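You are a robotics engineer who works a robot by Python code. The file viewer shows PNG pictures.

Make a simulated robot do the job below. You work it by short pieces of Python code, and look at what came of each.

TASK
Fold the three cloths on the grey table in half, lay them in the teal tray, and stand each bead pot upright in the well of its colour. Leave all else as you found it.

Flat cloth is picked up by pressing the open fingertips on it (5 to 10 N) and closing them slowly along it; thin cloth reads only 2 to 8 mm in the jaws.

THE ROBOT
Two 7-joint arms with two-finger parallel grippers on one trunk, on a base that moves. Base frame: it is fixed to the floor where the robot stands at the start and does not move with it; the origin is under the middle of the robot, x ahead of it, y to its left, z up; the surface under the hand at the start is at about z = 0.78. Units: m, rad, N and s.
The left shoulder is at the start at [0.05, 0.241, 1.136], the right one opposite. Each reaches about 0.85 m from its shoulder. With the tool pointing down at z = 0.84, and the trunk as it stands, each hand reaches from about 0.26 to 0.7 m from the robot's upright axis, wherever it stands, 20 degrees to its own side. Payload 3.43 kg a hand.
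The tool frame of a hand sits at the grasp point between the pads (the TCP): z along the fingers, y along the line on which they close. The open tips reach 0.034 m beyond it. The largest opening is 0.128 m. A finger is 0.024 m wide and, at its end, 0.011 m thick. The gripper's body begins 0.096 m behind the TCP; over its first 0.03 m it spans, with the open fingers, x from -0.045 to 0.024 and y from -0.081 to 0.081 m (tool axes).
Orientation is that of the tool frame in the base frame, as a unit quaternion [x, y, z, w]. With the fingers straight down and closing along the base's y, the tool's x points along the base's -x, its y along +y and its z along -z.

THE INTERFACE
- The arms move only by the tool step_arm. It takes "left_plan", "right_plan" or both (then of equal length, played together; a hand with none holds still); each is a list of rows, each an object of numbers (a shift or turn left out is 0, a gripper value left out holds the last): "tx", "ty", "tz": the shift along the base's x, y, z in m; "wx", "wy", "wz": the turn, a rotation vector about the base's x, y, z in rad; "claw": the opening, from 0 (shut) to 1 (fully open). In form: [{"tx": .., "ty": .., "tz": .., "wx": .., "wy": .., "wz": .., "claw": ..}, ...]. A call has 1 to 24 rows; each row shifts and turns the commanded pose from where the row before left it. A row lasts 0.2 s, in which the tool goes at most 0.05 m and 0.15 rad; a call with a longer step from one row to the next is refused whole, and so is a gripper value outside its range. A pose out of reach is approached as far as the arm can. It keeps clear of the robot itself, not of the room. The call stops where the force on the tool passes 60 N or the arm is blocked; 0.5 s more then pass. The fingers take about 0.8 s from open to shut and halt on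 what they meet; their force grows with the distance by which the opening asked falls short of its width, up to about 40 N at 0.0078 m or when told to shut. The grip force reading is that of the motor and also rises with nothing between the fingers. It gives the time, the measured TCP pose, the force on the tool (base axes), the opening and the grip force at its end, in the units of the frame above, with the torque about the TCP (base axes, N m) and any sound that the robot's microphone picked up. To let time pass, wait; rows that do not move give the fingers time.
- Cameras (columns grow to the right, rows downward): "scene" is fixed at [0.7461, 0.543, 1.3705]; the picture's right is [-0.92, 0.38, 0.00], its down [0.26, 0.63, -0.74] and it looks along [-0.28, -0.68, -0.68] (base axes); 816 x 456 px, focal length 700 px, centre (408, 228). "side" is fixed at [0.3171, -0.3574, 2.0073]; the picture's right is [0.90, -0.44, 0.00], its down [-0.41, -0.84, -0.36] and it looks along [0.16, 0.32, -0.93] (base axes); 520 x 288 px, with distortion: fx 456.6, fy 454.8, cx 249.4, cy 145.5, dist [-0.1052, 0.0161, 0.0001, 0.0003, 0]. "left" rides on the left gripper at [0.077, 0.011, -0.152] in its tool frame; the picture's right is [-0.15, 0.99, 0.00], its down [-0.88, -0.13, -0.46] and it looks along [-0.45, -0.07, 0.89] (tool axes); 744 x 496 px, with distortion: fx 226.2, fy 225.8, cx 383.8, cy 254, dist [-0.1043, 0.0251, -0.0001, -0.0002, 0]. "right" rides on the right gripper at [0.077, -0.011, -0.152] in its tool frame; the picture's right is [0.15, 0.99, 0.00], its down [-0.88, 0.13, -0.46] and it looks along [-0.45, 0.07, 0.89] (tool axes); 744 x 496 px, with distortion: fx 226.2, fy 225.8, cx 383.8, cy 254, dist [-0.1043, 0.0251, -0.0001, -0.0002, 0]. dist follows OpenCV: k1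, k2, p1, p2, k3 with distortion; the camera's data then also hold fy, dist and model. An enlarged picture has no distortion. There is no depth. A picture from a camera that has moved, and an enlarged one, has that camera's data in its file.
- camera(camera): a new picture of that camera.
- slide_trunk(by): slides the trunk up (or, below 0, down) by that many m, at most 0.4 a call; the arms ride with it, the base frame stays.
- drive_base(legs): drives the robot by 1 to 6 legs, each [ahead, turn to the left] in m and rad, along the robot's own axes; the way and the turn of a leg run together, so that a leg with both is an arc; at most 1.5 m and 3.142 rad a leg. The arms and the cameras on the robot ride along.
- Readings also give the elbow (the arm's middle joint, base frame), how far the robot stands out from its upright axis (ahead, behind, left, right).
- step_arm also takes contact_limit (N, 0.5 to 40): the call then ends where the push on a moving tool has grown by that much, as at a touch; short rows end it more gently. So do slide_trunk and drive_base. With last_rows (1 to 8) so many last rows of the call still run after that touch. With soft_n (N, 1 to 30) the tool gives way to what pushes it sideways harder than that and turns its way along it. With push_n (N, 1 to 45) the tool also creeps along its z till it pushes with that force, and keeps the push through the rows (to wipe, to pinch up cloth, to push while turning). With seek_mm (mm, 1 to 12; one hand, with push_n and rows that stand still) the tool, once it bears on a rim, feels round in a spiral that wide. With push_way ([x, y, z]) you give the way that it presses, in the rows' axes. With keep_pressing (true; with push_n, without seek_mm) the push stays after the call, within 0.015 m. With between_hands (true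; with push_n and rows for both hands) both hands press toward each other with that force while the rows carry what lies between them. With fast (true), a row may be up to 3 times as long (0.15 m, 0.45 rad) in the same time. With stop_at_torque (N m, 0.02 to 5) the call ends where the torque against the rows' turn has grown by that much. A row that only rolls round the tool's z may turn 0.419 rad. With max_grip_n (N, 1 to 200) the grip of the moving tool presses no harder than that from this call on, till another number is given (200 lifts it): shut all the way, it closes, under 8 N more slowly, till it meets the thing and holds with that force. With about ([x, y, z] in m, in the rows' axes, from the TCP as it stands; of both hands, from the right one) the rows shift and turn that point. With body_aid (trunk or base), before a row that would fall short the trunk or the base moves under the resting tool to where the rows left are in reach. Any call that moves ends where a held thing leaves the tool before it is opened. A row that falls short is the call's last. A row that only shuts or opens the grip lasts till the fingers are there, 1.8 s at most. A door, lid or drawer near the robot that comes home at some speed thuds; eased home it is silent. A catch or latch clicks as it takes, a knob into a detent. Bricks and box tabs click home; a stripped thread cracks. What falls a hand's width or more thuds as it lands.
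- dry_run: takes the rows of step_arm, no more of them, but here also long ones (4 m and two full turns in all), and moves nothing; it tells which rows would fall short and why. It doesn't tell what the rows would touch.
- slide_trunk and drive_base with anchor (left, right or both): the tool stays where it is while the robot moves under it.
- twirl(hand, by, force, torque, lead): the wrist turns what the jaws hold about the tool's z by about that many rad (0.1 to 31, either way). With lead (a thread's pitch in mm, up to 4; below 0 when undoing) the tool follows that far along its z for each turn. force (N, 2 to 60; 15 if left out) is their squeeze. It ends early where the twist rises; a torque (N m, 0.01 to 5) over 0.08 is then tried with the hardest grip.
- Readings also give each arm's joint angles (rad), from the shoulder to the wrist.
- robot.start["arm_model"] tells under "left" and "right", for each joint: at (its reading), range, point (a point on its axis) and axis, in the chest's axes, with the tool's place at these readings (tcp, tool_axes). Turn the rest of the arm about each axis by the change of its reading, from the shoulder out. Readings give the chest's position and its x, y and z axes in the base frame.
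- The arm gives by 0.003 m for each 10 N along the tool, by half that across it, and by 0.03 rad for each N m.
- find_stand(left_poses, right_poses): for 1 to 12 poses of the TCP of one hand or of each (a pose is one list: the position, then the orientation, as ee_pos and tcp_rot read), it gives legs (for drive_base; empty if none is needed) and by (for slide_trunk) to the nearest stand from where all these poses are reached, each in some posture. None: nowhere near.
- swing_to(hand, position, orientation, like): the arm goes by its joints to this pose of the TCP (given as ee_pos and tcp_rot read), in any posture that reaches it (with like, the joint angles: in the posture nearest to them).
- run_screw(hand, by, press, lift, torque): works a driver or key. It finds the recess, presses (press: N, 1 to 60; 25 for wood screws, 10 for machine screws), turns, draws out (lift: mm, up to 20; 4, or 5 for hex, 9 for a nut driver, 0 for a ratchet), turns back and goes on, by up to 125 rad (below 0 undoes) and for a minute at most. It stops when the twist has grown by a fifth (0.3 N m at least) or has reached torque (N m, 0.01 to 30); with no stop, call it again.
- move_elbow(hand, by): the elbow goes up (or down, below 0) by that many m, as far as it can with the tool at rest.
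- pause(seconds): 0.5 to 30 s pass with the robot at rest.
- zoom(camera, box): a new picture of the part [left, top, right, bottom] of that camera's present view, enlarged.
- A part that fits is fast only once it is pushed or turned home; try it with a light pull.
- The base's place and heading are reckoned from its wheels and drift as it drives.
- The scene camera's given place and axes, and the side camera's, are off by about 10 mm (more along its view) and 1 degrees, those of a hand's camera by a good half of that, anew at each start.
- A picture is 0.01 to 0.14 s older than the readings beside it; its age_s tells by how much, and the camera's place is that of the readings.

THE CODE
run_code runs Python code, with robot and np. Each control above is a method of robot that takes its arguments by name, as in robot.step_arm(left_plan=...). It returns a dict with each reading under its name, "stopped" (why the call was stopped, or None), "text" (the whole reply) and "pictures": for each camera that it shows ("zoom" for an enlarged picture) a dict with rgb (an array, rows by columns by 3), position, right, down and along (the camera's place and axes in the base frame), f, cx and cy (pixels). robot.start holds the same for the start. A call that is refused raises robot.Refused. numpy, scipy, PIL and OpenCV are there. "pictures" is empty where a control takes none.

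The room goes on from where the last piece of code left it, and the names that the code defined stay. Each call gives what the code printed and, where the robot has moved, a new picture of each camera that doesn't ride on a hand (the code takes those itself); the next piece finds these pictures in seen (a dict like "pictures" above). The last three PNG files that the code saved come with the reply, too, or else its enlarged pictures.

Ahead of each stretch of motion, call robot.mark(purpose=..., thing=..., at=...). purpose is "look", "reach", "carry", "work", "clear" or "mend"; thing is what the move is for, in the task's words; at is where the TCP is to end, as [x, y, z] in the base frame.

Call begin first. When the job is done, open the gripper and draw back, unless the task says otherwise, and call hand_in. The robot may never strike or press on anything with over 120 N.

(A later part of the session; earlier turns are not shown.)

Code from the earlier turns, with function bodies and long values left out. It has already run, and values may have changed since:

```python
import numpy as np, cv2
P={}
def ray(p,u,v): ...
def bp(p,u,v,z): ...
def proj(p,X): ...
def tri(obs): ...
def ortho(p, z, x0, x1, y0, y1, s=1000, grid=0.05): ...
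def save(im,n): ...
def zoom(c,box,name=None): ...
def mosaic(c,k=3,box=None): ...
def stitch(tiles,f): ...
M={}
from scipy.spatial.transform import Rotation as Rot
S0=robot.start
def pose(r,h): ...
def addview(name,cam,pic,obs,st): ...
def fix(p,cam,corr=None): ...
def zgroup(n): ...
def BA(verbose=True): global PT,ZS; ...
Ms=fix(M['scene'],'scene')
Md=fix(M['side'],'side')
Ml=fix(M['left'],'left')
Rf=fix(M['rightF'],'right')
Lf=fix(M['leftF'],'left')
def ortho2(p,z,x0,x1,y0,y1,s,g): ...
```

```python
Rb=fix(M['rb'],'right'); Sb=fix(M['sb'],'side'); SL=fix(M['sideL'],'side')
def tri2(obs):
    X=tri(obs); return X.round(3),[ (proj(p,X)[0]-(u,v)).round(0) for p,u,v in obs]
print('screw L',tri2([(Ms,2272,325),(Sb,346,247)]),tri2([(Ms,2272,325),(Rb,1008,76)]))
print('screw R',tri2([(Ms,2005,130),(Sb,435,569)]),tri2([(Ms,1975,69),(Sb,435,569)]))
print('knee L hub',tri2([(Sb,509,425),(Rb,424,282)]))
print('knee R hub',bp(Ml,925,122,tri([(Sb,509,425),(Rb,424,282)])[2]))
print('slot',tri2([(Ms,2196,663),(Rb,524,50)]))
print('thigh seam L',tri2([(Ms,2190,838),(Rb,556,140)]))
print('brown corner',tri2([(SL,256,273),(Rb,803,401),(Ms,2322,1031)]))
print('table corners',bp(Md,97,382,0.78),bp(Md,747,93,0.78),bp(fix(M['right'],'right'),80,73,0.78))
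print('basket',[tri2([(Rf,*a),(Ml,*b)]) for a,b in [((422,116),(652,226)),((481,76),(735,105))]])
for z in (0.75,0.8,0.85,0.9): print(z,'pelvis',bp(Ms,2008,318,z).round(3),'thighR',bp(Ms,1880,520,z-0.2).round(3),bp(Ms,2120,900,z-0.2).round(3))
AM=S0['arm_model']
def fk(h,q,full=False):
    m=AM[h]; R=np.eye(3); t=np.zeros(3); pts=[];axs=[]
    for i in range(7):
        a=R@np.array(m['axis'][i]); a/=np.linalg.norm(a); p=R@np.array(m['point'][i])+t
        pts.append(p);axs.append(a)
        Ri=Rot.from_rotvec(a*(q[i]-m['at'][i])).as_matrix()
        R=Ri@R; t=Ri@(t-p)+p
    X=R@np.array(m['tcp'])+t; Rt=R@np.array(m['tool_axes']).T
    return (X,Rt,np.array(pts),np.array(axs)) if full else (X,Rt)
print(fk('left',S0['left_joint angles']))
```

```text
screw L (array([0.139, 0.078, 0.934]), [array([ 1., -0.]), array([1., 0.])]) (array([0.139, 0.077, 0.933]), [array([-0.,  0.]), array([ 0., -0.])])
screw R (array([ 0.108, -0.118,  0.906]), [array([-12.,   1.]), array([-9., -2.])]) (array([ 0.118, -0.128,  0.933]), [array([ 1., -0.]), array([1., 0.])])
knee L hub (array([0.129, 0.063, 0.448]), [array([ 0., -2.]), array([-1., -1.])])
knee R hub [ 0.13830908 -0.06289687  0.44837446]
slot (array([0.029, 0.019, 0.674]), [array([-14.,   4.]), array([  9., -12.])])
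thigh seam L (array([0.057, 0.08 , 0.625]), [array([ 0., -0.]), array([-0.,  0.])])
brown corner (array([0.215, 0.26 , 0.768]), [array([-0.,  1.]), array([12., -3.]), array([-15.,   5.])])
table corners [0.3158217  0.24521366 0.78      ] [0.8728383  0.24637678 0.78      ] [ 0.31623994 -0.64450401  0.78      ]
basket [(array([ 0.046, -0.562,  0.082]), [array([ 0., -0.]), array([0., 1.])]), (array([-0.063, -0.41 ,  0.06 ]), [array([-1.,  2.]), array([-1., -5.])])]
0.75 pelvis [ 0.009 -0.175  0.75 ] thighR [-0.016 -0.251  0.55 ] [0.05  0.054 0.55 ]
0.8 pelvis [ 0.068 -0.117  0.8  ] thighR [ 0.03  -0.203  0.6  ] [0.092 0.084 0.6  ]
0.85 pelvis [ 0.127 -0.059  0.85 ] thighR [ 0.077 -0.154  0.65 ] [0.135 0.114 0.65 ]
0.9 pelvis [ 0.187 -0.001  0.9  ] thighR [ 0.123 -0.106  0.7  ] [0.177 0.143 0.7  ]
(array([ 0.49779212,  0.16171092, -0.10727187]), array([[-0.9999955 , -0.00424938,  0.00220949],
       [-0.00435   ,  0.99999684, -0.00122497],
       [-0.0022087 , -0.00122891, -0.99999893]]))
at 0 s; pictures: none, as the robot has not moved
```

```python
R0=np.diag([-1.,1,-1])
def Rz(d): return Rot.from_euler('z',d,degrees=True).as_matrix()
def Ry(d): return Rot.from_euler('y',d,degrees=True).as_matrix()
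def Rx(d): return Rot.from_euler('x',d,degrees=True).as_matrix()
def ori(head,pitch=0,roll=0):
    # head: heading of tool x (camera side); pitch>0: fingers point to +x; roll>0: fingers point to +y
    return Ry(-pitch)@Rx(roll)@Rz(head-180)@R0
def rowsto(p0,R_0,poses):
    rows=[];p=p0;R=R_0
    for q,Q in poses:
        w=Rot.from_matrix(Q@R.T).as_rotvec(); d=np.array(q)-p
        rows.append(dict(tx=d[0],ty=d[1],tz=d[2],wx=w[0],wy=w[1],wz=w[2])); p=np.array(q);R=Q
    return [{k:float(v) for k,v in r.items()} for r in rows]
ST=S0
def toRob(base,p,R,cur=None):
    cur=cur or ST['robot x, y, heading']
    T=Rz(np.degrees(cur[2])-base[2]); q=T@(np.array(p)-[base[0],base[1],0])+[cur[0],cur[1],0]
    return q,T@R
def dry(L=None,Rr=None,base=None,show=True):
    kw={}
    for h,ps in (('left',L),('right',Rr)):
        if ps:
            if base is not None: ps=[toRob(base,*a) for a in ps]
            kw[h+'_plan']=rowsto(*pose(ST,h),ps)
    r=robot.dry_run(**kw)
    if show: print(r['text'])
    return r
def tcp(tip,R): return np.array(tip)-0.034*R[:,2]
def pair(x,yc,z,hw=0.108,pitch=0,roll=5,hl=-90,hr=90):
    RL=ori(hl,pitch,-roll);RR=ori(hr,pitch,roll)
    return (tcp([x,yc+hw,z],RL),RL),(tcp([x,yc-hw,z],RR),RR)
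for roll in (0,3,6):
  for yc in (0.09,-0.2):
    W=[pair(x,yc,z,roll=roll) for x,z in [(0.36,0.9),(0.36,0.78),(0.46,0.9),(0.59,0.79)]]
    print('--',roll,yc); r=dry([w[0] for w in W],[w[1] for w in W])
print(r.keys())
```

```text
-- 0 0.09
every row is in reach
-- 0 -0.2
left hand would fall short: row 4 (row 4: the arm would meet the robot's body; short by 0.064 m and 0.0 rad; no clear posture reaches the last pose from here; it does with the base 0.1 m ahead and 0.0 to the left; it does with the tool turned by [0.0, -0.524, 0.0] rad about the base axes; with body_aid the robot looks for a place from which the rows are in reach)
-- 3 0.09
every row is in reach
-- 3 -0.2
left hand would fall short: row 4 (row 4: the arm would meet the robot's body; short by 0.045 m and 0.0 rad; no clear posture reaches the last pose from here; it does with the base 0.1 m ahead and 0.0 to the left; it does with the tool turned by [0.0, -0.524, 0.035] rad about the base axes; with body_aid the robot looks for a place from which the rows are in reach)
-- 6 0.09
every row is in reach
-- 6 -0.2
left hand would fall short: row 4 (row 4: the arm would meet the robot's body; short by 0.031 m and 0.0 rad; no clear posture reaches the last pose from here; it does with the base 0.1 m ahead and 0.0 to the left; it does with the tool turned by [0.0, -0.524, 0.052] rad about the base axes; with body_aid the robot looks for a place from which the rows are in reach)
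dict_keys(['stopped', 'text', 'left hand would fall short', 'pictures'])
at 0 s; pictures: scene, side
```

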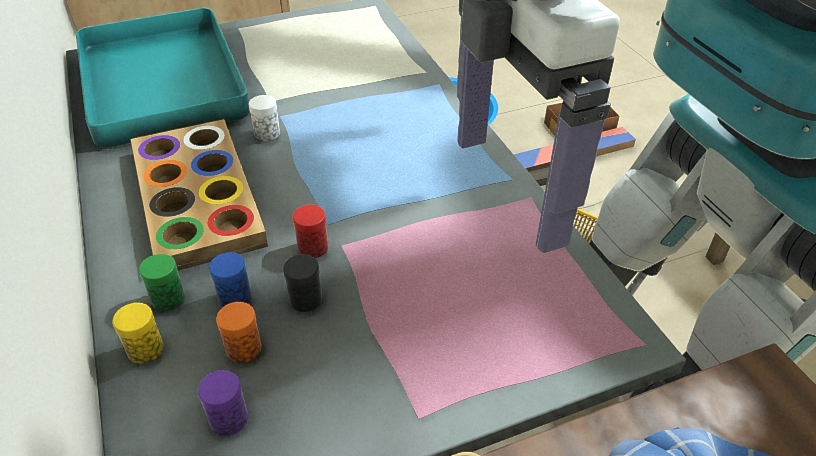

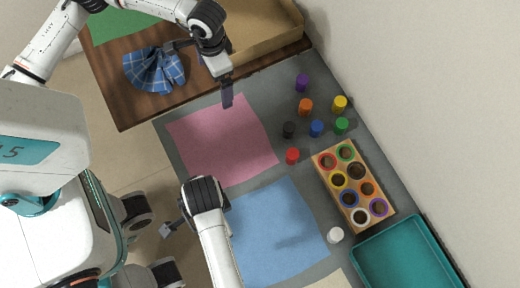

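```python
im=Md['rgb'].copy()
for h in ('right','left'):
    c=fix(P[h],h)
    for s,off in ((0.028,0.0),):
        C=np.array([[c['position']+a*s/2*c['right']+b*s/2*c['down']-(d*s+off)*c['along'] for a,b in ((-1,-1),(1,-1),(1,1),(-1,1))] for d in (0,1)])
        uv=proj(Md,C.reshape(-1,3)).reshape(2,4,2)
        for k in range(2): cv2.polylines(im,[uv[k].round().astype(np.int32)],True,(255,0,0) if k else (0,255,0),1)
save(np.hstack([cv2.resize(im[740:900,90:290],None,fx=3,fy=3),cv2.resize(im[10:170,110:310],None,fx=3,fy=3)]),'o1.png')
save(ortho(Ms,0.7808,0.3,0.66,-0.66,0.26,1600,0.02),'o2.png')
```

```text
at 0 s; pictures: o1.png, o2.png
```

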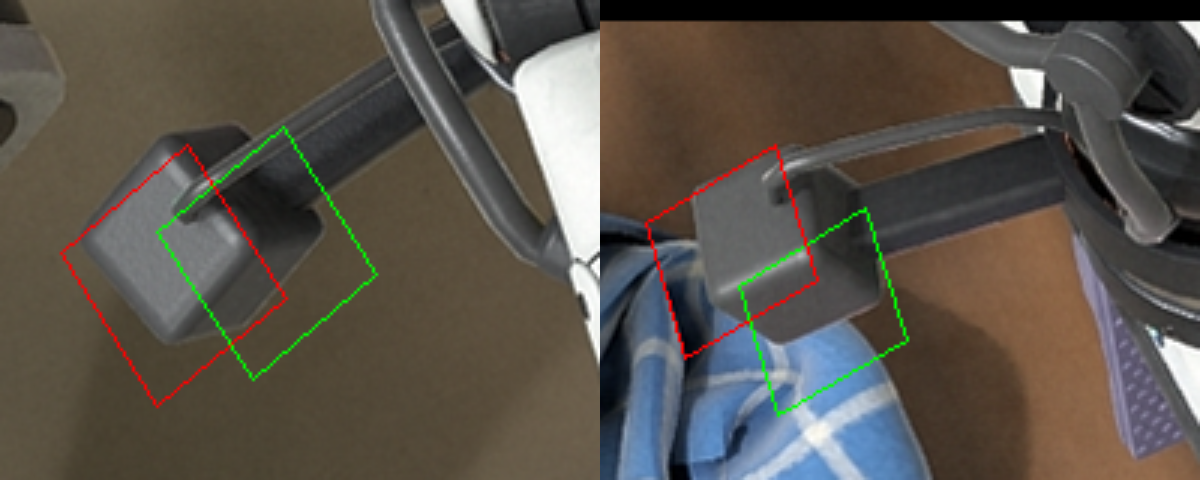

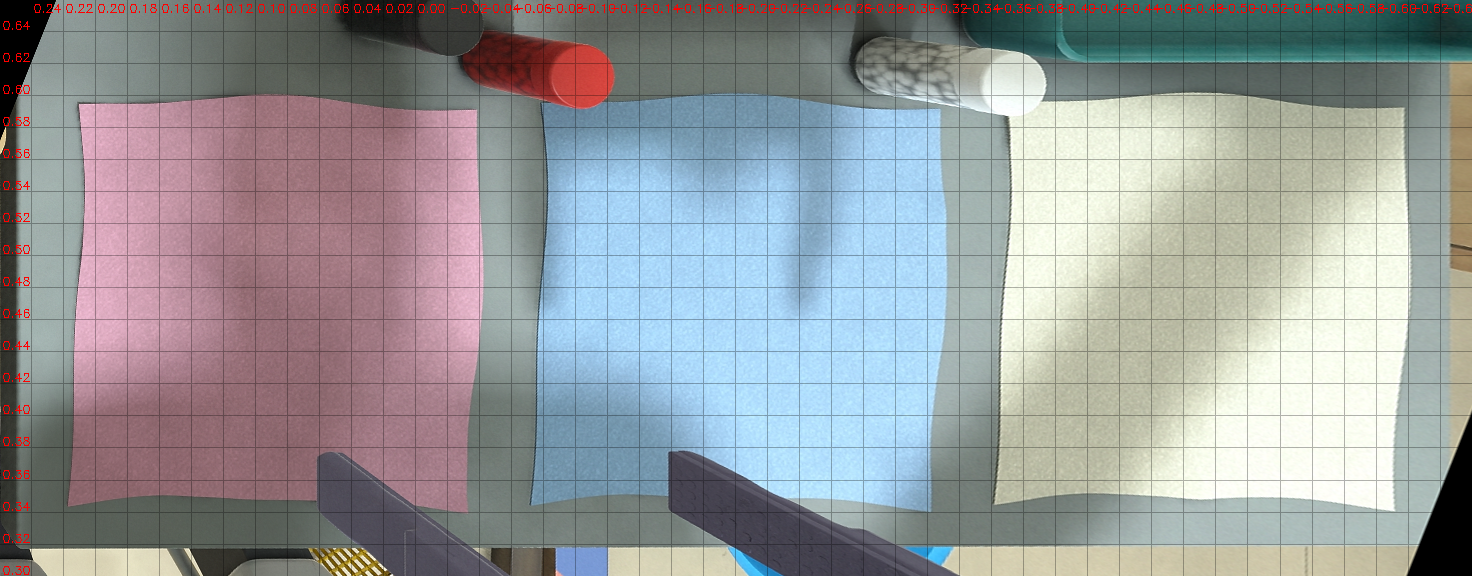

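```python
from scipy.spatial.transform import Slerp
from scipy.ndimage import gaussian_filter1d
CL={'left':1.0,'right':1.0}
def upd(r,quiet=False):
    global ST
    ST={**ST,**{k:v for k,v in r.items() if k not in('pictures',)}}
    if not quiet:
        print('stopped:',r.get('stopped'),'t',r.get('time'),'base',r.get('robot x, y, heading'))
        for h in ('left','right'):
            print(h,r.get(h+'_ee_pos'),'F',r.get(h+'_ft_force'),'open',r.get(h+'_opening'),'g',r.get(h+'_gripper_force'),'q',r.get(h+'_joint angles'))
        for k in r:
            if k not in S0: print('  *',k,':',r[k])
    return r
def path(wps,vmax=0.04,wmax=0.13,blend=0.02,start=None,nmin=2):
    # wps: {hand:[(pos,R,opening or None),...]} equal length; returns {hand:rows}
    hs=list(wps); W={}
    for h in hs:
        p0,R_0=(start or {}).get(h,None) or pose(ST,h); c=CL[h]; W[h]=[(p0,R_0,c)]
        for w in wps[h]:
            c=c if len(w)<3 or w[2] is None else w[2]/0.128
            W[h].append((np.array(w[0],float),w[1],c))
    K=len(W[hs[0]])
    d=[max(max(np.linalg.norm(W[h][i+1][0]-W[h][i][0])/vmax,Rot.from_matrix(W[h][i+1][1]@W[h][i][1].T).magnitude()/wmax,abs(W[h][i+1][2]-W[h][i][2])/0.25,1e-3) for h in hs) for i in range(K-1)]
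    T=np.concatenate([[0],np.cumsum(d)]); L=T[-1]
    n=max(nmin,int(np.ceil(L+1.2)))
    v=np.ones(n)
    if n>=4: v[0]=v[-1]=0.45
    if n>=8: v[1]=v[-2]=0.9
    s=np.concatenate([[0],np.cumsum(v)])/v.sum()*L
    out={}
    for h in hs:
        td=np.linspace(0,L,400); X=np.stack([np.interp(td,T,[w[0][k] for w in W[h]]) for k in range(3)],1)
        if K>2 and blend>0:
            sg=blend/vmax/L*400; pad=min(399,int(4*sg)+1)
            Xp=np.vstack([2*X[0]-X[pad:0:-1],X,2*X[-1]-X[-2:-pad-2:-1]]); X=gaussian_filter1d(Xp,sg,axis=0,mode='nearest')[pad:pad+400]
            X[0]=W[h][0][0];X[-1]=W[h][-1][0]
        sl=Slerp(T,Rot.from_matrix([w[1] for w in W[h]]))
        ss=np.clip(s[1:],0,L)
        ps=[(np.array([np.interp(t,td,X[:,k]) for k in range(3)]),sl(t).as_matrix()) for t in ss]
        rows=rowsto(W[h][0][0],W[h][0][1],ps)
        if any(abs(w[2]-W[h][0][2])>1e-6 for w in W[h]):
            for r,t in zip(rows,ss): r['claw']=float(np.clip(np.interp(t,T,[w[2] for w in W[h]]),0,1))
        out[h]=rows
    return out
def run(pl,quiet=False,**kw):
    n=len(next(iter(pl.values()))); k=int(np.ceil(n/24)); m=int(np.ceil(n/k))
    for i in range(0,n,m):
        r=robot.step_arm(**{h+'_plan':rows[i:i+m] for h,rows in pl.items()},**kw)
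        for h,rows in pl.items():
            for q in rows[i:i+m]:
                if 'claw' in q: CL[h]=q['claw']
        upd(r,quiet or (i+m<n and not r['stopped']))
        if r['stopped']: break
    return r
def check(pl):
    n=len(next(iter(pl.values())))
    if n>24:
        pl2={}
        for h,rows in pl.items():
            p,R=pose(ST,h); ps=[]
            for q in rows:
                p=p+[q['tx'],q['ty'],q['tz']]; R=Rot.from_rotvec([q['wx'],q['wy'],q['wz']]).as_matrix()@R; ps.append((p,R))
            idx=np.unique(np.linspace(0,n-1,24).round().astype(int)); pl2[h]=rowsto(*pose(ST,h),[ps[i] for i in idx])
        pl=pl2
    t=robot.dry_run(**{h+'_plan':rows for h,rows in pl.items()})['text']; print(n,'rows:',t); return t.startswith('every row')
RL=ori(-90,0,-1); RR=ori(90,0,1)
gl=np.array([0.345+0.002+0.02,0.203,0.7805]); gr=np.array([0.342+0.002+0.02,-0.017,0.7805])
up=lambda z:np.array([0,0,z])
pl=path({'left':[(tcp(gl+up(0.05),RL),RL,0.04),(tcp(gl+up(0.006),RL),RL)],'right':[(tcp(gr+up(0.05),RR),RR,0.04),(tcp(gr+up(0.006),RR),RR)]})
if check(pl):
    robot.mark(purpose='reach',thing='pink cloth',at=tcp(gl,RL).round(3).tolist())
    r=run(pl)
    print(r['text'])
    a=robot.camera(camera='left')['pictures']['left']; b=robot.camera(camera='right')['pictures']['right']
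    save(np.hstack([a['rgb'],b['rgb']]),'h.png')
    zoom('scene',[480,150,700,400],'z.png')
```

```text
15 rows: every row is in reach
stopped: None t 3.5 base [0.002, -0.0046, -0.0]
left [0.3669, 0.2031, 0.82] F [1.4, 0.4, 0.1] open 0.041 g 0.0 q [1.541, 0.92, -1.82, 2.136, -1.728, 1.337, -0.335]
right [0.3645, -0.0176, 0.8205] F [-0.4, 1.9, -2.1] open 0.041 g 0.0 q [1.597, 0.286, -1.855, 1.88, -1.632, 1.283, 0.024]
  * left joints allow a turn about the tool's z of : [2.618, -3.316]
  * right joints allow a turn about the tool's z of : [2.967, -2.967]
time: 3.5
left_ee_pos: [0.3669, 0.2031, 0.82]
left_tcp_rot: [0.708, -0.706, 0.005, 0.006]
left_ft_force: [1.4, 0.4, 0.1]
left_ft_torque: [-0.1, 0.23, 0.08]
left_opening: 0.041
left_gripper_force: 0.0
left_joint angles: [1.541, 0.92, -1.82, 2.136, -1.728, 1.337, -0.335]
left_elbow: [0.253, 0.476, 1.125]
right_ee_pos: [0.3645, -0.0176, 0.8205]
right_tcp_rot: [0.706, 0.708, 0.005, -0.006]
right_ft_force: [-0.4, 1.9, -2.1]
right_ft_torque: [-0.23, 0.01, -0.04]
right_opening: 0.041
right_gripper_force: 0.0
right_joint angles: [1.597, 0.286, -1.855, 1.88, -1.632, 1.283, 0.024]
right_elbow: [0.353, -0.31, 1.138]
left joints allow a turn about the tool's z of: [2.618, -3.316]
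right joints allow a turn about the tool's z of: [2.967, -2.967]
trunk travel left (down, up): [-0.307, 0.094]
robot x, y, heading: [0.002, -0.0046, -0.0]
stands out: [0.43, 0.28, 0.54, 0.37]
chest position: [0.0, 0.0, 1.136]
chest axes: [[1.0, 0.0, 0.0], [0.0, 1.0, 0.0], [0.0, 0.0, 1.0]]
at 4 s; pictures: scene, side, h.png, z.png
```

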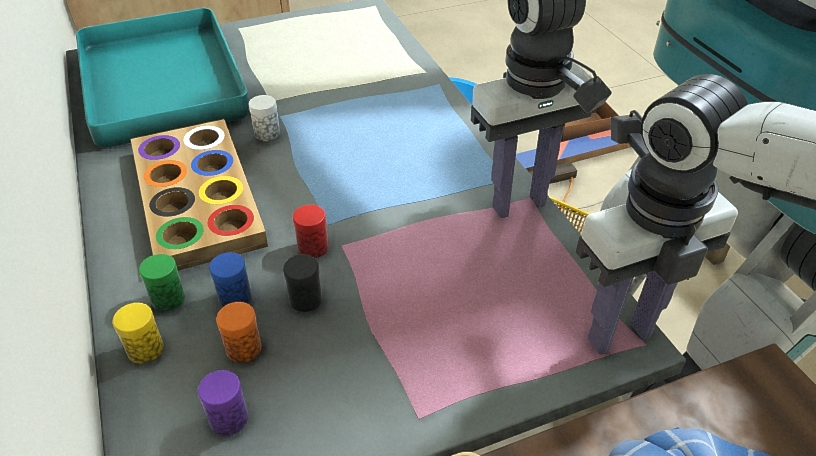

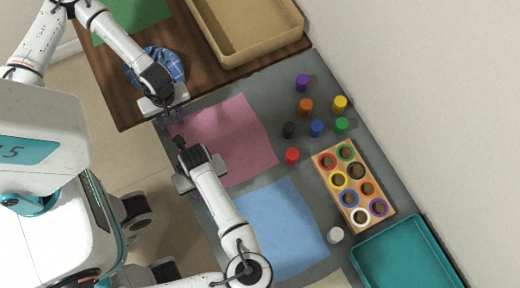

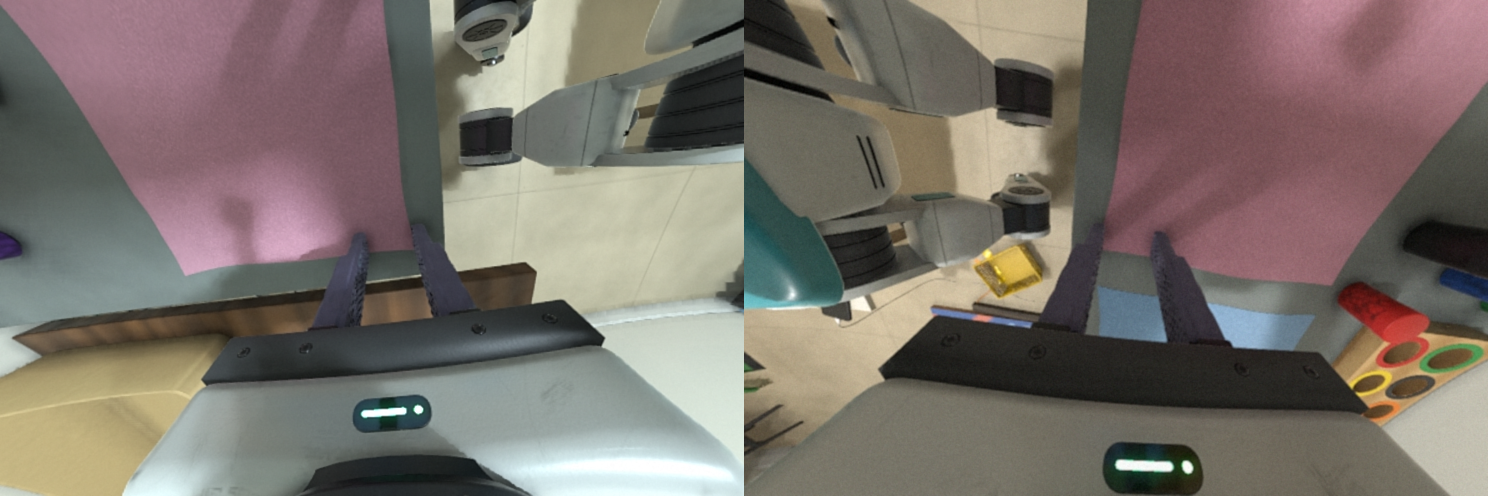

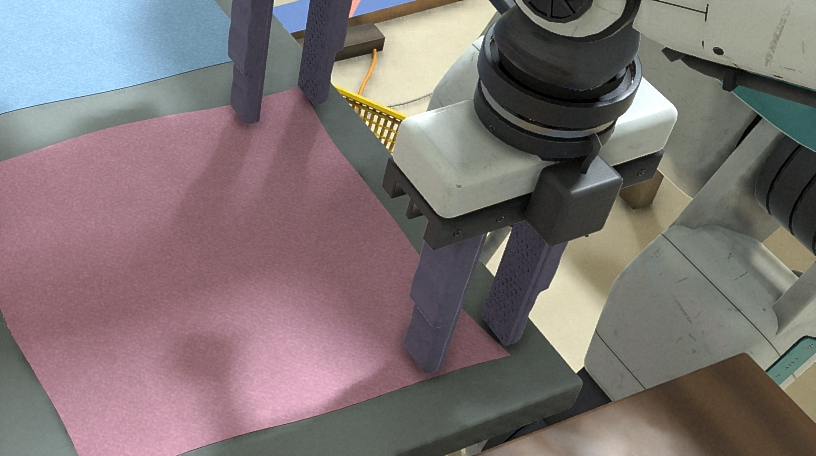

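```python
robot.mark(purpose='reach',thing='pink cloth',at=tcp(gl,RL).round(3).tolist())
r=run({h:[{'tz':-0.003}]+[{'tz':0.0}]*3 for h in ('left','right')},push_n=7)
print(r['text'][:300])
fz=[r[h+'_ft_force'][2] for h in ('left','right')]
if min(fz)>4:
    rows=[{'claw':float(o/0.128)} for o in (0.035,0.029,0.023,0.017,0.011,0.005,0)]+[{'claw':0.0}]
    r=run({'left':rows,'right':rows},push_n=7)
def look(zs=None,hands=True):
    ims=[]
    if hands:
        a=zoom('left',[230,110,550,330]); b=zoom('right',[220,110,540,330]); save(np.hstack([a['rgb'],b['rgb']]),'h.png')
    if zs: zoom('scene',zs,'z.png')
look([480,150,700,400])
```

```text
stopped: None t 5.2 base [0.002, -0.0046, -0.0]
left [0.3675, 0.2028, 0.8154] F [3.4, 1.5, 4.7] open 0.0392 g 0.2 q [1.529, 0.92, -1.826, 2.136, -1.751, 1.325, -0.33]
right [0.3644, -0.0176, 0.8157] F [-0.1, 0.6, 7.3] open 0.0398 g 0.0 q [1.588, 0.284, -1.862, 1.874, -1.644, 1.278, 0.026]
  * left_mean force : [1.03, 2.02, 6.2]
  * right_mean force : [-0.08, 0.4, 8.34]
  * left joints allow a turn about the tool's z of : [2.618, -3.316]
  * right joints allow a turn about the tool's z of : [2.967, -2.967]
time: 5.2
left_ee_pos: [0.3675, 0.2028, 0.8154]
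left_tcp_rot: [-0.707, 0.707, -0.008, -0.003]
left_ft_force: [3.4, 1.5, 4.7]
left_mean force: [1.03, 2.02, 6.2]
left_ft_torque: [-0.29, 0.34, 0.02]
left_opening: 0.0392
left_gripper_force: 0.2
left_joint angles: [1.529, 0.92, -1.826, 2.136, -1.751, 1.3
stopped: None t 7.3 base [0.002, -0.0046, -0.0]
left [0.367, 0.2025, 0.8154] F [1.1, -0.4, 8.1] open 0.0 g 30.7 q [1.527, 0.918, -1.824, 2.133, -1.749, 1.328, -0.332]
right [0.3639, -0.017, 0.8159] F [0.0, 3.1, 7.0] open 0.0068 g 34.4 q [1.587, 0.288, -1.862, 1.883, -1.653, 1.271, 0.033]
  * left_mean force : [0.13, 0.29, 7.06]
  * right_mean force : [0.22, 2.01, 6.74]
  * left joints allow a turn about the tool's z of : [2.618, -3.316]
  * right joints allow a turn about the tool's z of : [2.967, -2.967]
at 7 s; pictures: scene, side, h.png, z.png
```

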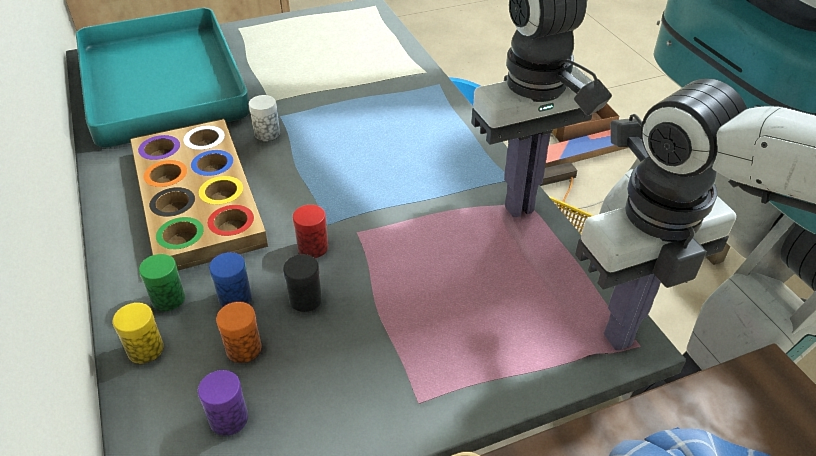

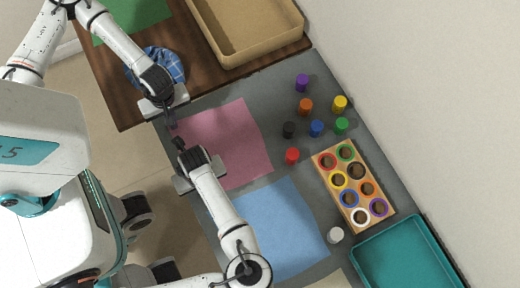

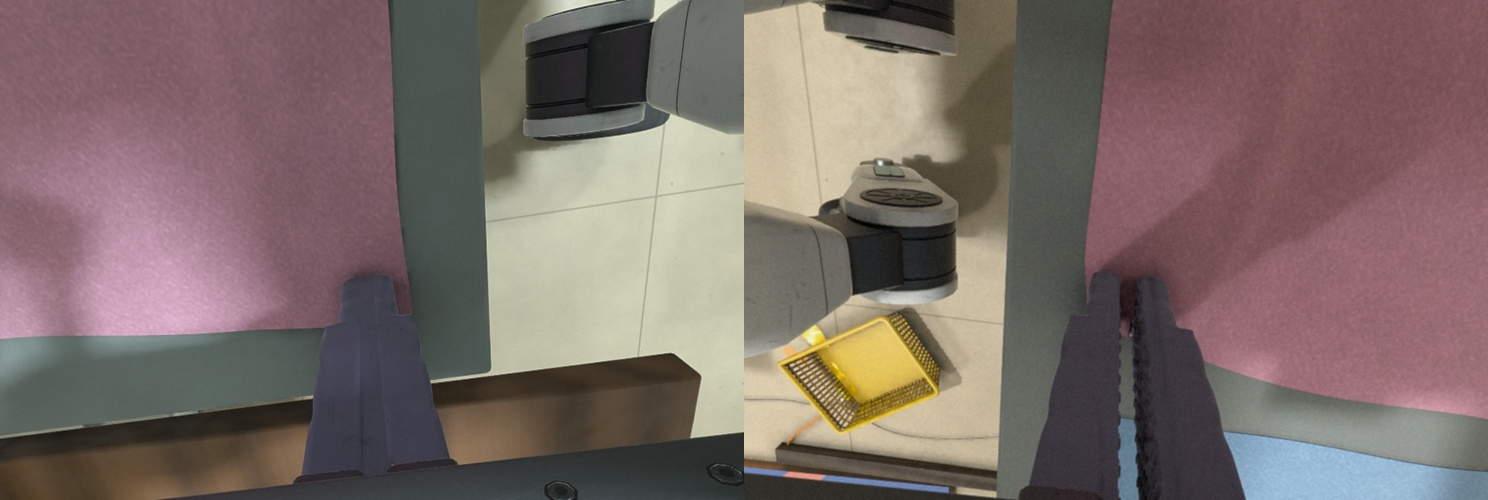

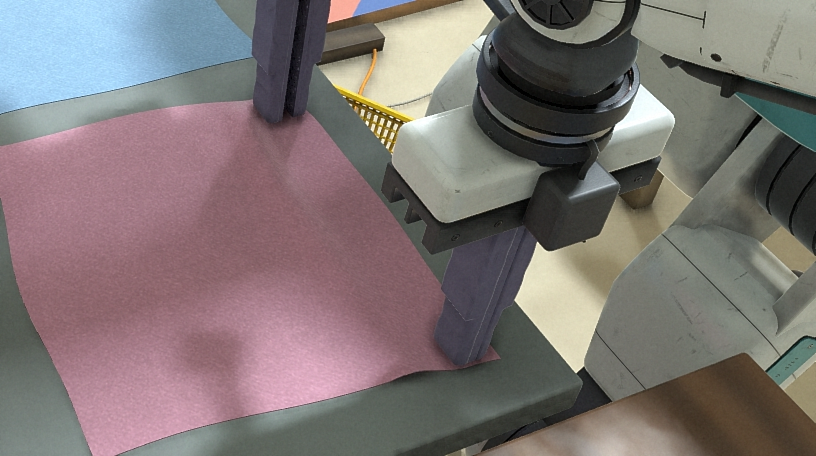

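```python
a=zoom('scene',[590,305,670,365]); b=zoom('scene',[485,180,565,230])
c=zoom('left',[340,205,440,270]); d=zoom('right',[330,205,430,270])
save(np.vstack([np.hstack([a['rgb'],b['rgb']]),cv2.resize(np.hstack([c['rgb'][:480],d['rgb'][:480]]),(1632,520))]),'z.png')
def zfix(c,box):
    p=zoom(c,box); q=fix(p,c); q['cx']-=0.5; q['cy']-=0.5; return q
def mos(c,k,box,f): return fix(stitch(mosaic(c,k,box),f),c)
m=mos('scene',3,[330,180,680,430],2100.)
save(ortho(m,0.7808,0.3,0.64,-0.08,0.26,2500,0.02),'o2.png')
```

```text
at 7 s; pictures: z.png, o2.png
```

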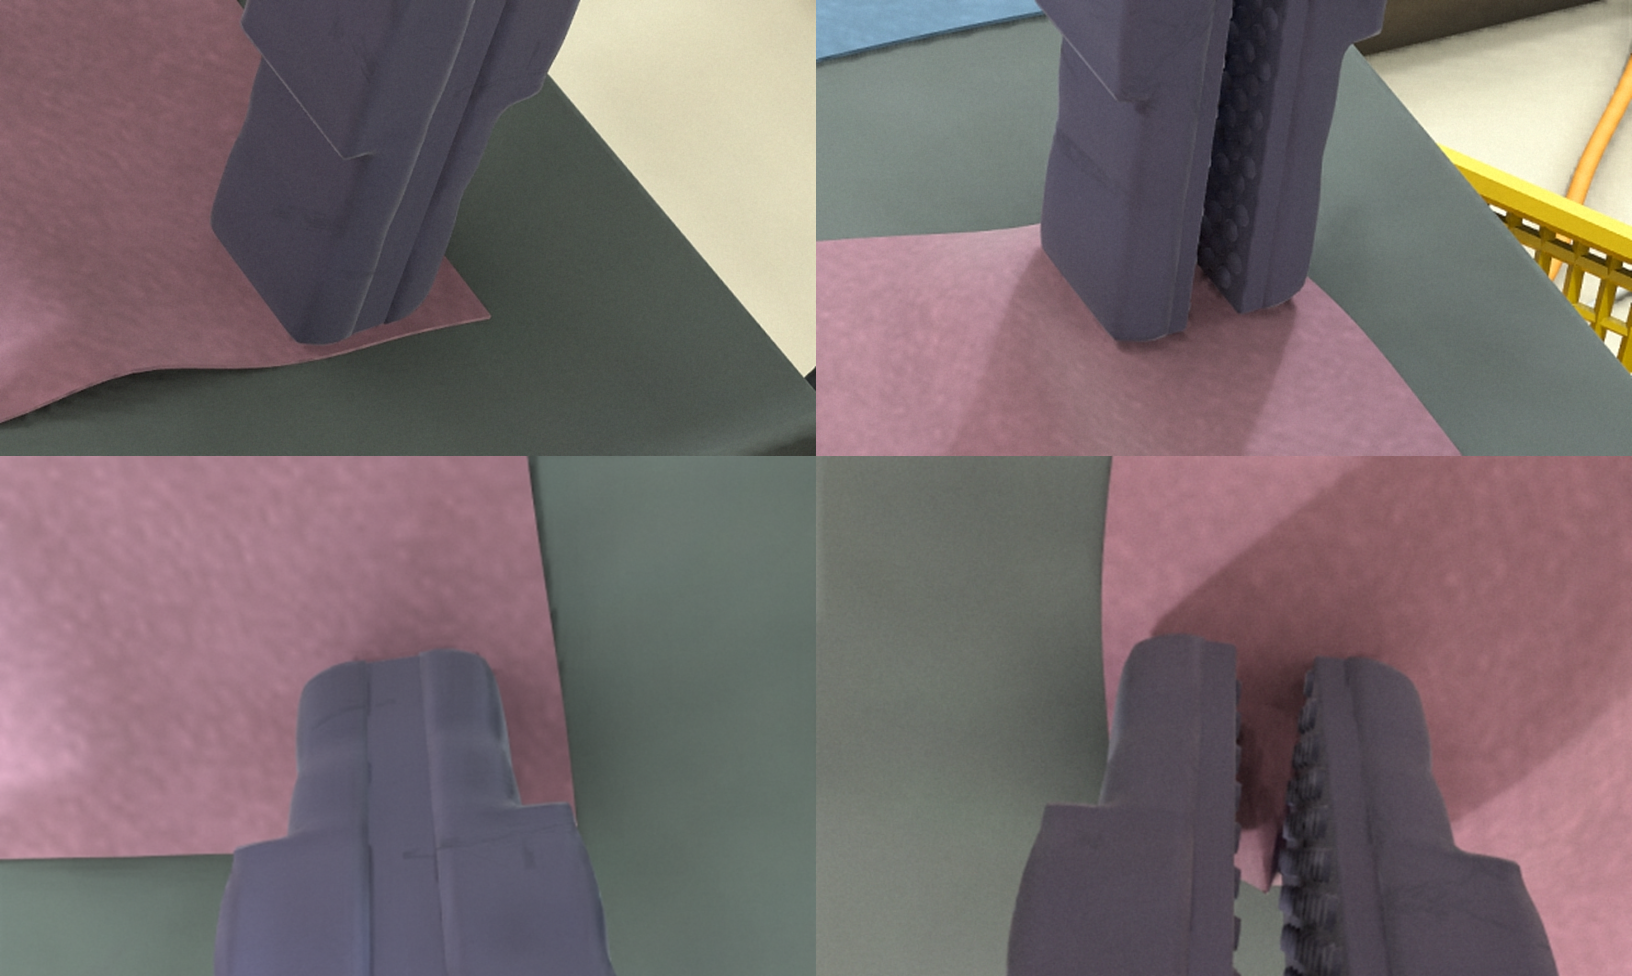

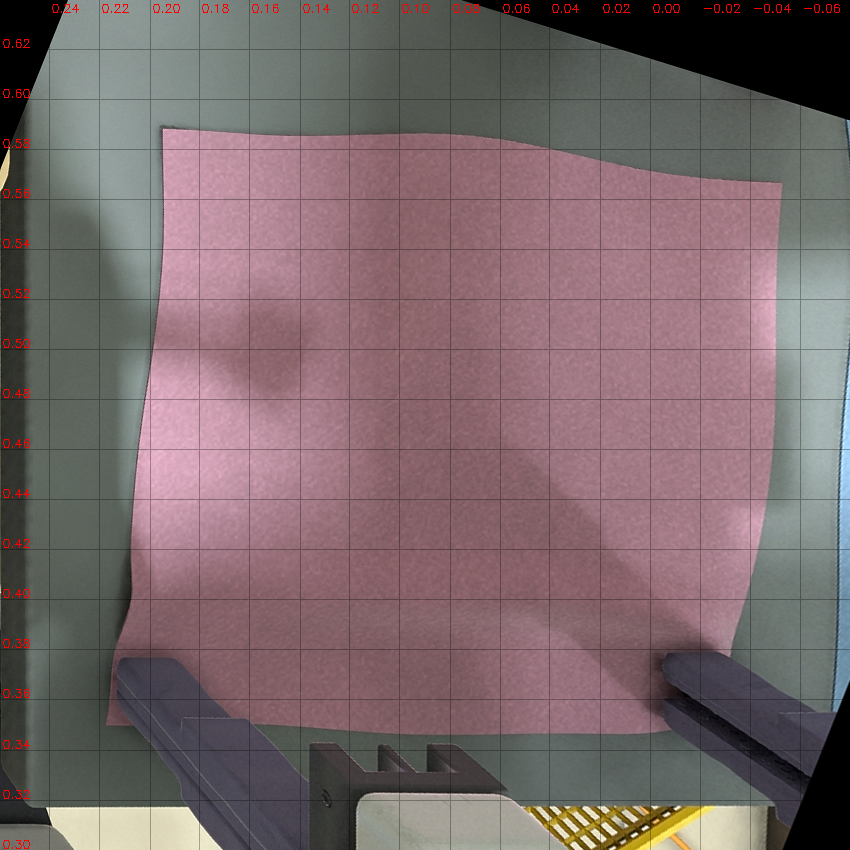

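```python
gl=np.array([0.357+0.0235,0.2015,0.7805])
robot.mark(purpose='mend',thing='pink cloth',at=tcp(gl,RL).round(3).tolist())
p,_=pose(ST,'left')
r=run(path({'left':[(p+up(0.008),RL,0.012),(tcp(gl+up(0.008),RL),RL,0.047),(tcp(gl+up(0.003),RL),RL,0.047)]},blend=0,vmax=0.012))
r=run({'left':[{'tz':-0.002}]+[{'tz':0.0}]*3},push_n=9)
a=zoom('left',[320,195,460,285])
rows=[{'claw':float(o/0.128)} for o in np.arange(0.043,0.004,-0.004)]+[{'claw':0.0}]*2
r=run({'left':rows},push_n=9)
b=zoom('left',[320,195,460,285]); save(np.hstack([a['rgb'],b['rgb']]),'h.png')
zoom('scene',[540,280,680,380],'z.png');
```

```text
stopped: None t 8.4 base [0.002, -0.0046, -0.0]
left [0.3805, 0.2027, 0.8154] F [0.6, -0.7, 3.0] open 0.0472 g 0.0 q [1.524, 0.899, -1.812, 2.079, -1.724, 1.328, -0.374]
right [0.364, -0.017, 0.8159] F [-0.2, 2.7, 6.8] open 0.0067 g 34.3 q [1.587, 0.288, -1.862, 1.883, -1.653, 1.271, 0.033]
  * left joints allow a turn about the tool's z of : [2.618, -3.316]
stopped: None t 9.4 base [0.002, -0.0046, -0.0]
left [0.3805, 0.2026, 0.8153] F [-1.1, 0.5, 9.2] open 0.0472 g 0.0 q [1.524, 0.897, -1.81, 2.077, -1.726, 1.33, -0.372]
right [0.3639, -0.017, 0.8159] F [0.2, 3.0, 6.8] open 0.0067 g 34.4 q [1.587, 0.288, -1.862, 1.883, -1.653, 1.271, 0.033]
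  * left_mean force : [-1.14, 0.55, 9.99]
  * right_mean force : [0.24, 2.96, 6.89]
  * left joints allow a turn about the tool's z of : [2.618, -3.316]
stopped: None t 14.6 base [0.002, -0.0046, -0.0]
left [0.3795, 0.202, 0.8154] F [-3.7, -0.9, 9.3] open 0.002 g 39.8 q [1.52, 0.897, -1.806, 2.072, -1.714, 1.332, -0.384]
right [0.3639, -0.0171, 0.8159] F [0.4, 3.1, 6.3] open 0.0067 g 34.3 q [1.587, 0.288, -1.862, 1.883, -1.655, 1.271, 0.033]
  * left_mean force : [-0.93, -1.23, 9.05]
  * right_mean force : [0.12, 3.01, 6.71]
  * left joints allow a turn about the tool's z of : [2.618, -3.316]
at 15 s; pictures: scene, side, h.png, z.png
```

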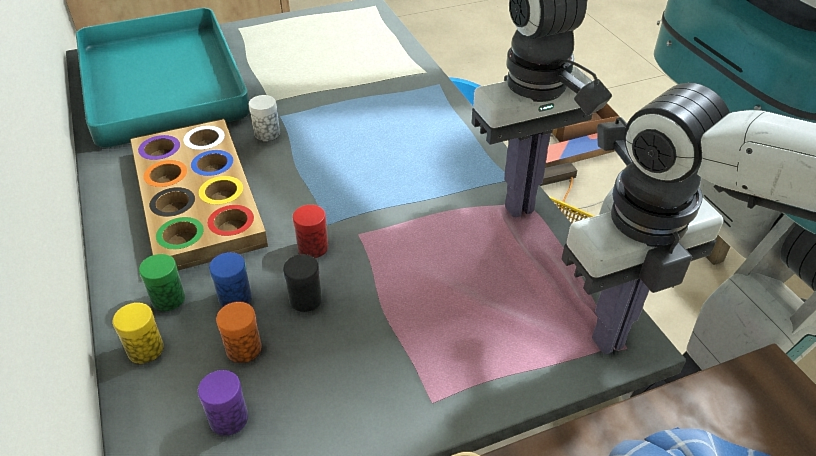

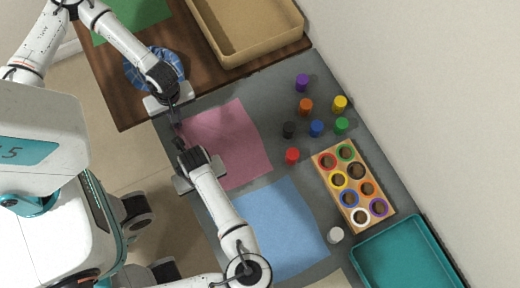

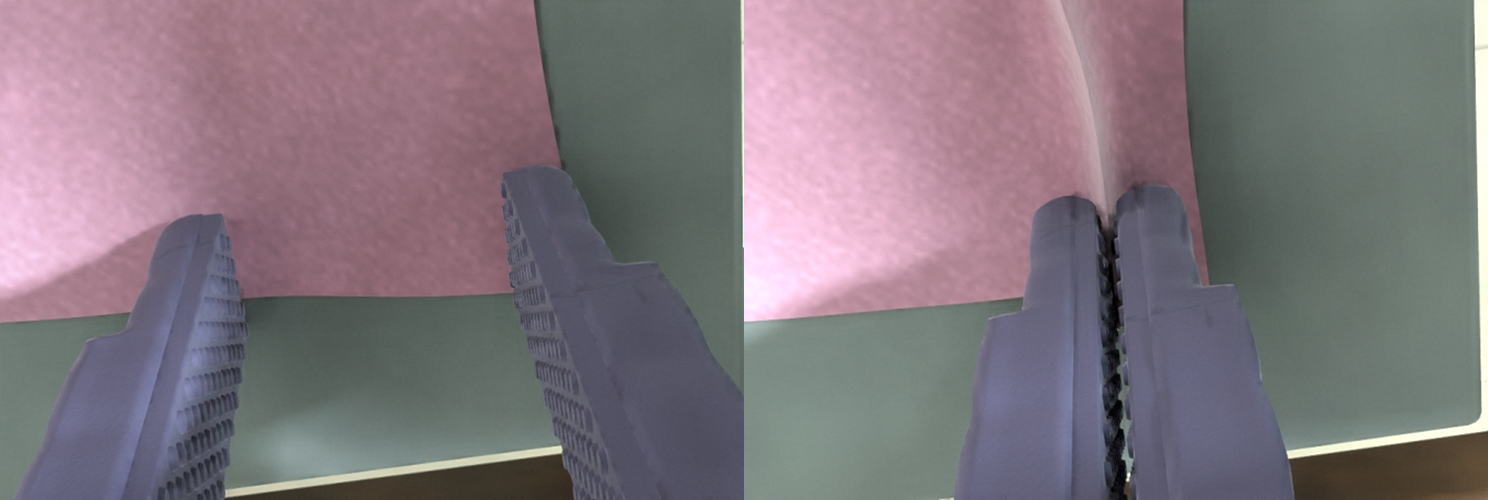

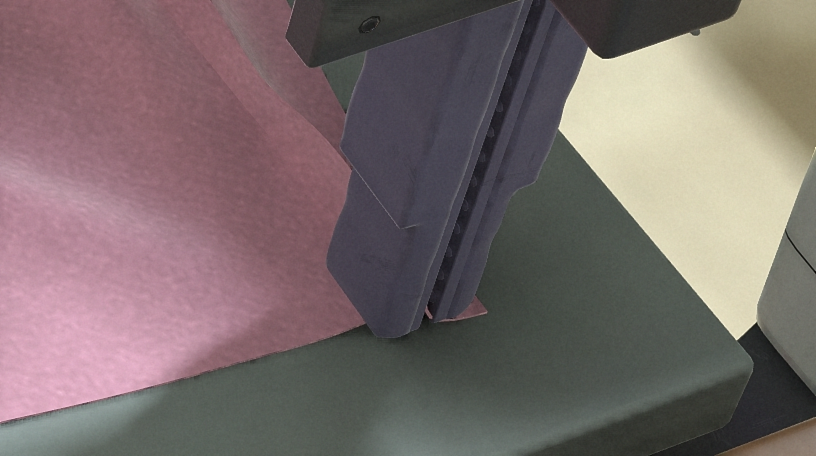

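```python
m=mos('scene',3,[330,180,680,430],2100.)
save(ortho(m,0.7808,0.3,0.64,-0.08,0.26,2500,0.02),'o2.png')
```

```text
at 15 s; pictures: o2.png
```

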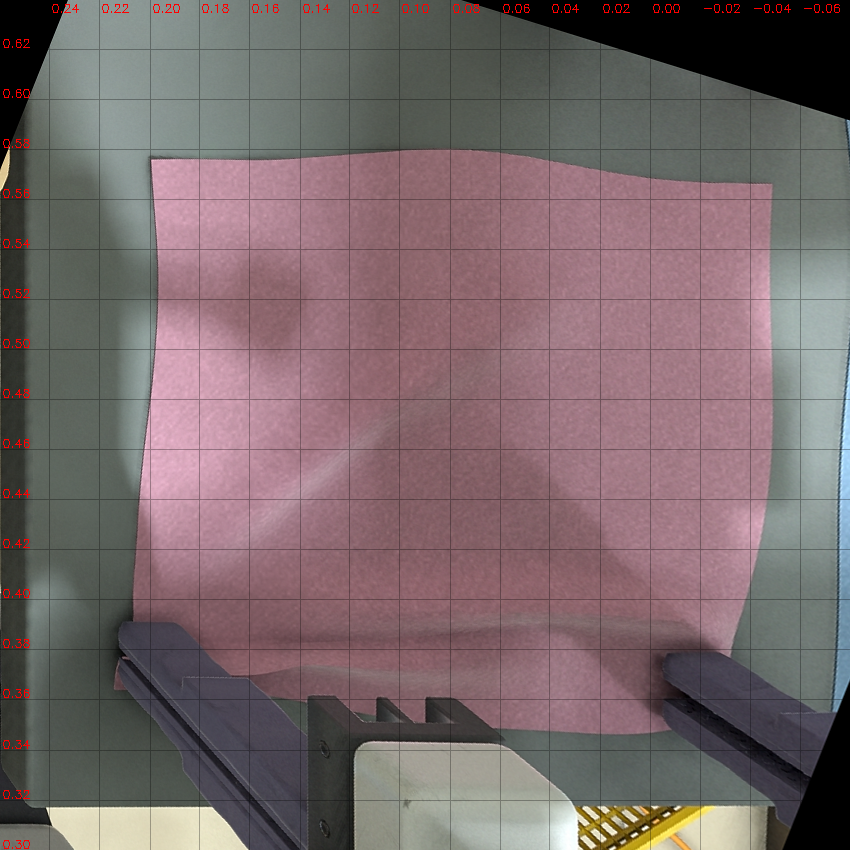

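```python
def arc(p0,p1,hgt,angs):
    p0=np.array(p0);p1=np.array(p1)
    return [p0+(p1-p0)*(1-np.cos(np.radians(a)))/2+up(hgt*np.sin(np.radians(a))) for a in angs]
pL,_=pose(ST,'left');pR,_=pose(ST,'right')
eL=np.array([0.521,0.188,0.818]);eR=np.array([0.519,-0.031,0.818])
an=[20,45,70,95,120,140]
robot.mark(purpose='work',thing='pink cloth',at=eL.tolist())
pl=path({'left':[(q,RL) for q in arc(pL,eL,0.066,an)],'right':[(q,RR) for q in arc(pR,eR,0.070,an)]},vmax=0.02,blend=0.004)
r=run(pl)
look([380,150,660,420])
```

```text
stopped: None t 17.3 base [0.002, -0.0046, -0.0]
left [0.5056, 0.1901, 0.8564] F [-1.0, -1.6, 0.0] open 0.002 g 40.4 q [1.581, 0.661, -1.724, 1.578, -1.564, 1.408, -0.651]
right [0.501, -0.0305, 0.8592] F [-2.4, 1.4, -1.7] open 0.0065 g 33.3 q [1.609, 0.225, -1.761, 1.358, -1.484, 1.395, -0.443]
  * left joints allow a turn about the tool's z of : [2.269, -3.665]
  * right joints allow a turn about the tool's z of : [3.491, -2.443]
at 17 s; pictures: scene, side, h.png, z.png
```

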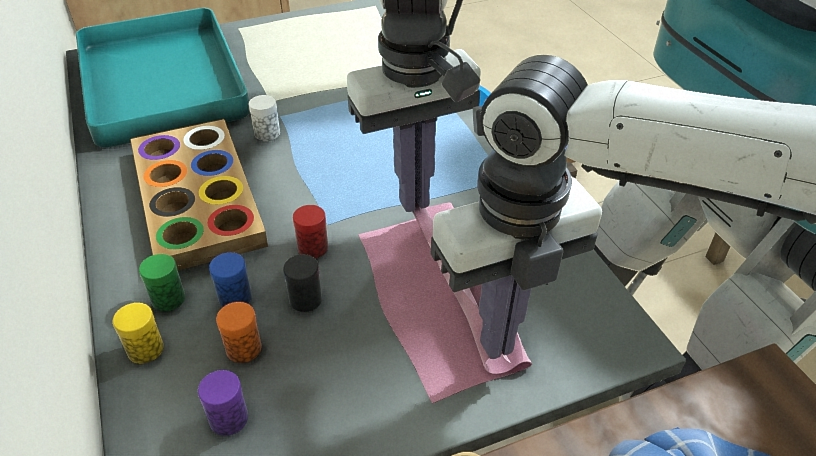

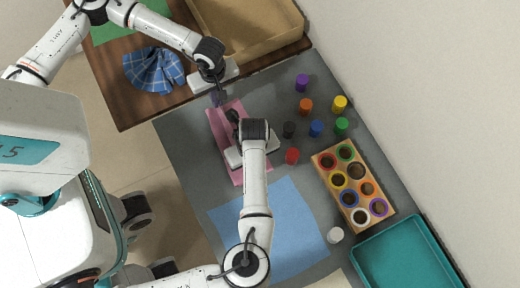

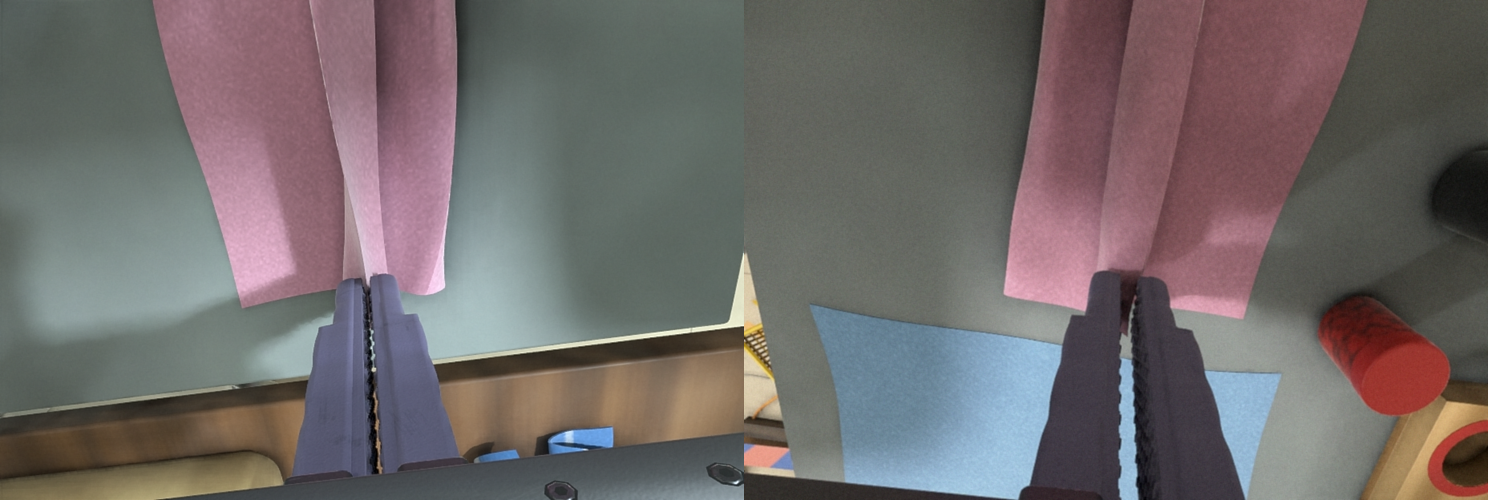

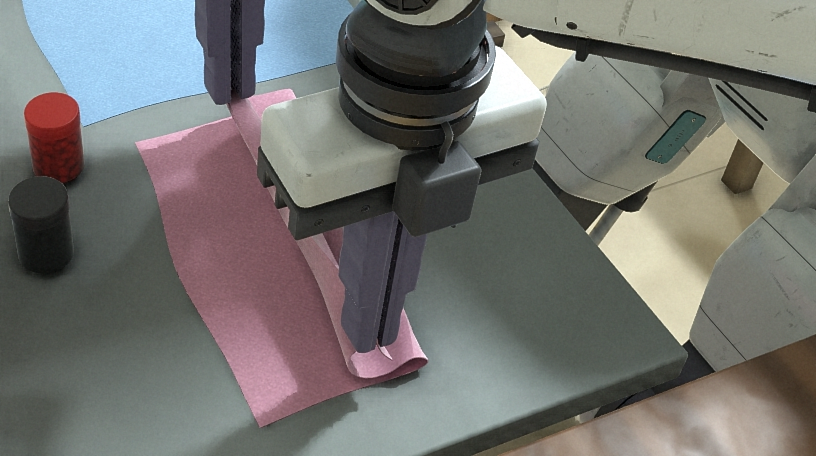

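```python
a=zoom('scene',[440,310,560,400]); b=zoom('scene',[370,185,480,250])
save(np.hstack([a['rgb'],b['rgb']]),'z.png')
m=mos('scene',3,[330,180,680,430],2100.)
m2=mos('side',5,[190,85,300,200],2200.)
save(np.hstack([ortho(m,0.7808,0.38,0.62,-0.08,0.26,2200,0.02),ortho(m2,0.7808,0.38,0.62,-0.08,0.26,2200,0.02)]),'o2.png')
```

```text
at 17 s; pictures: z.png, o2.png
```

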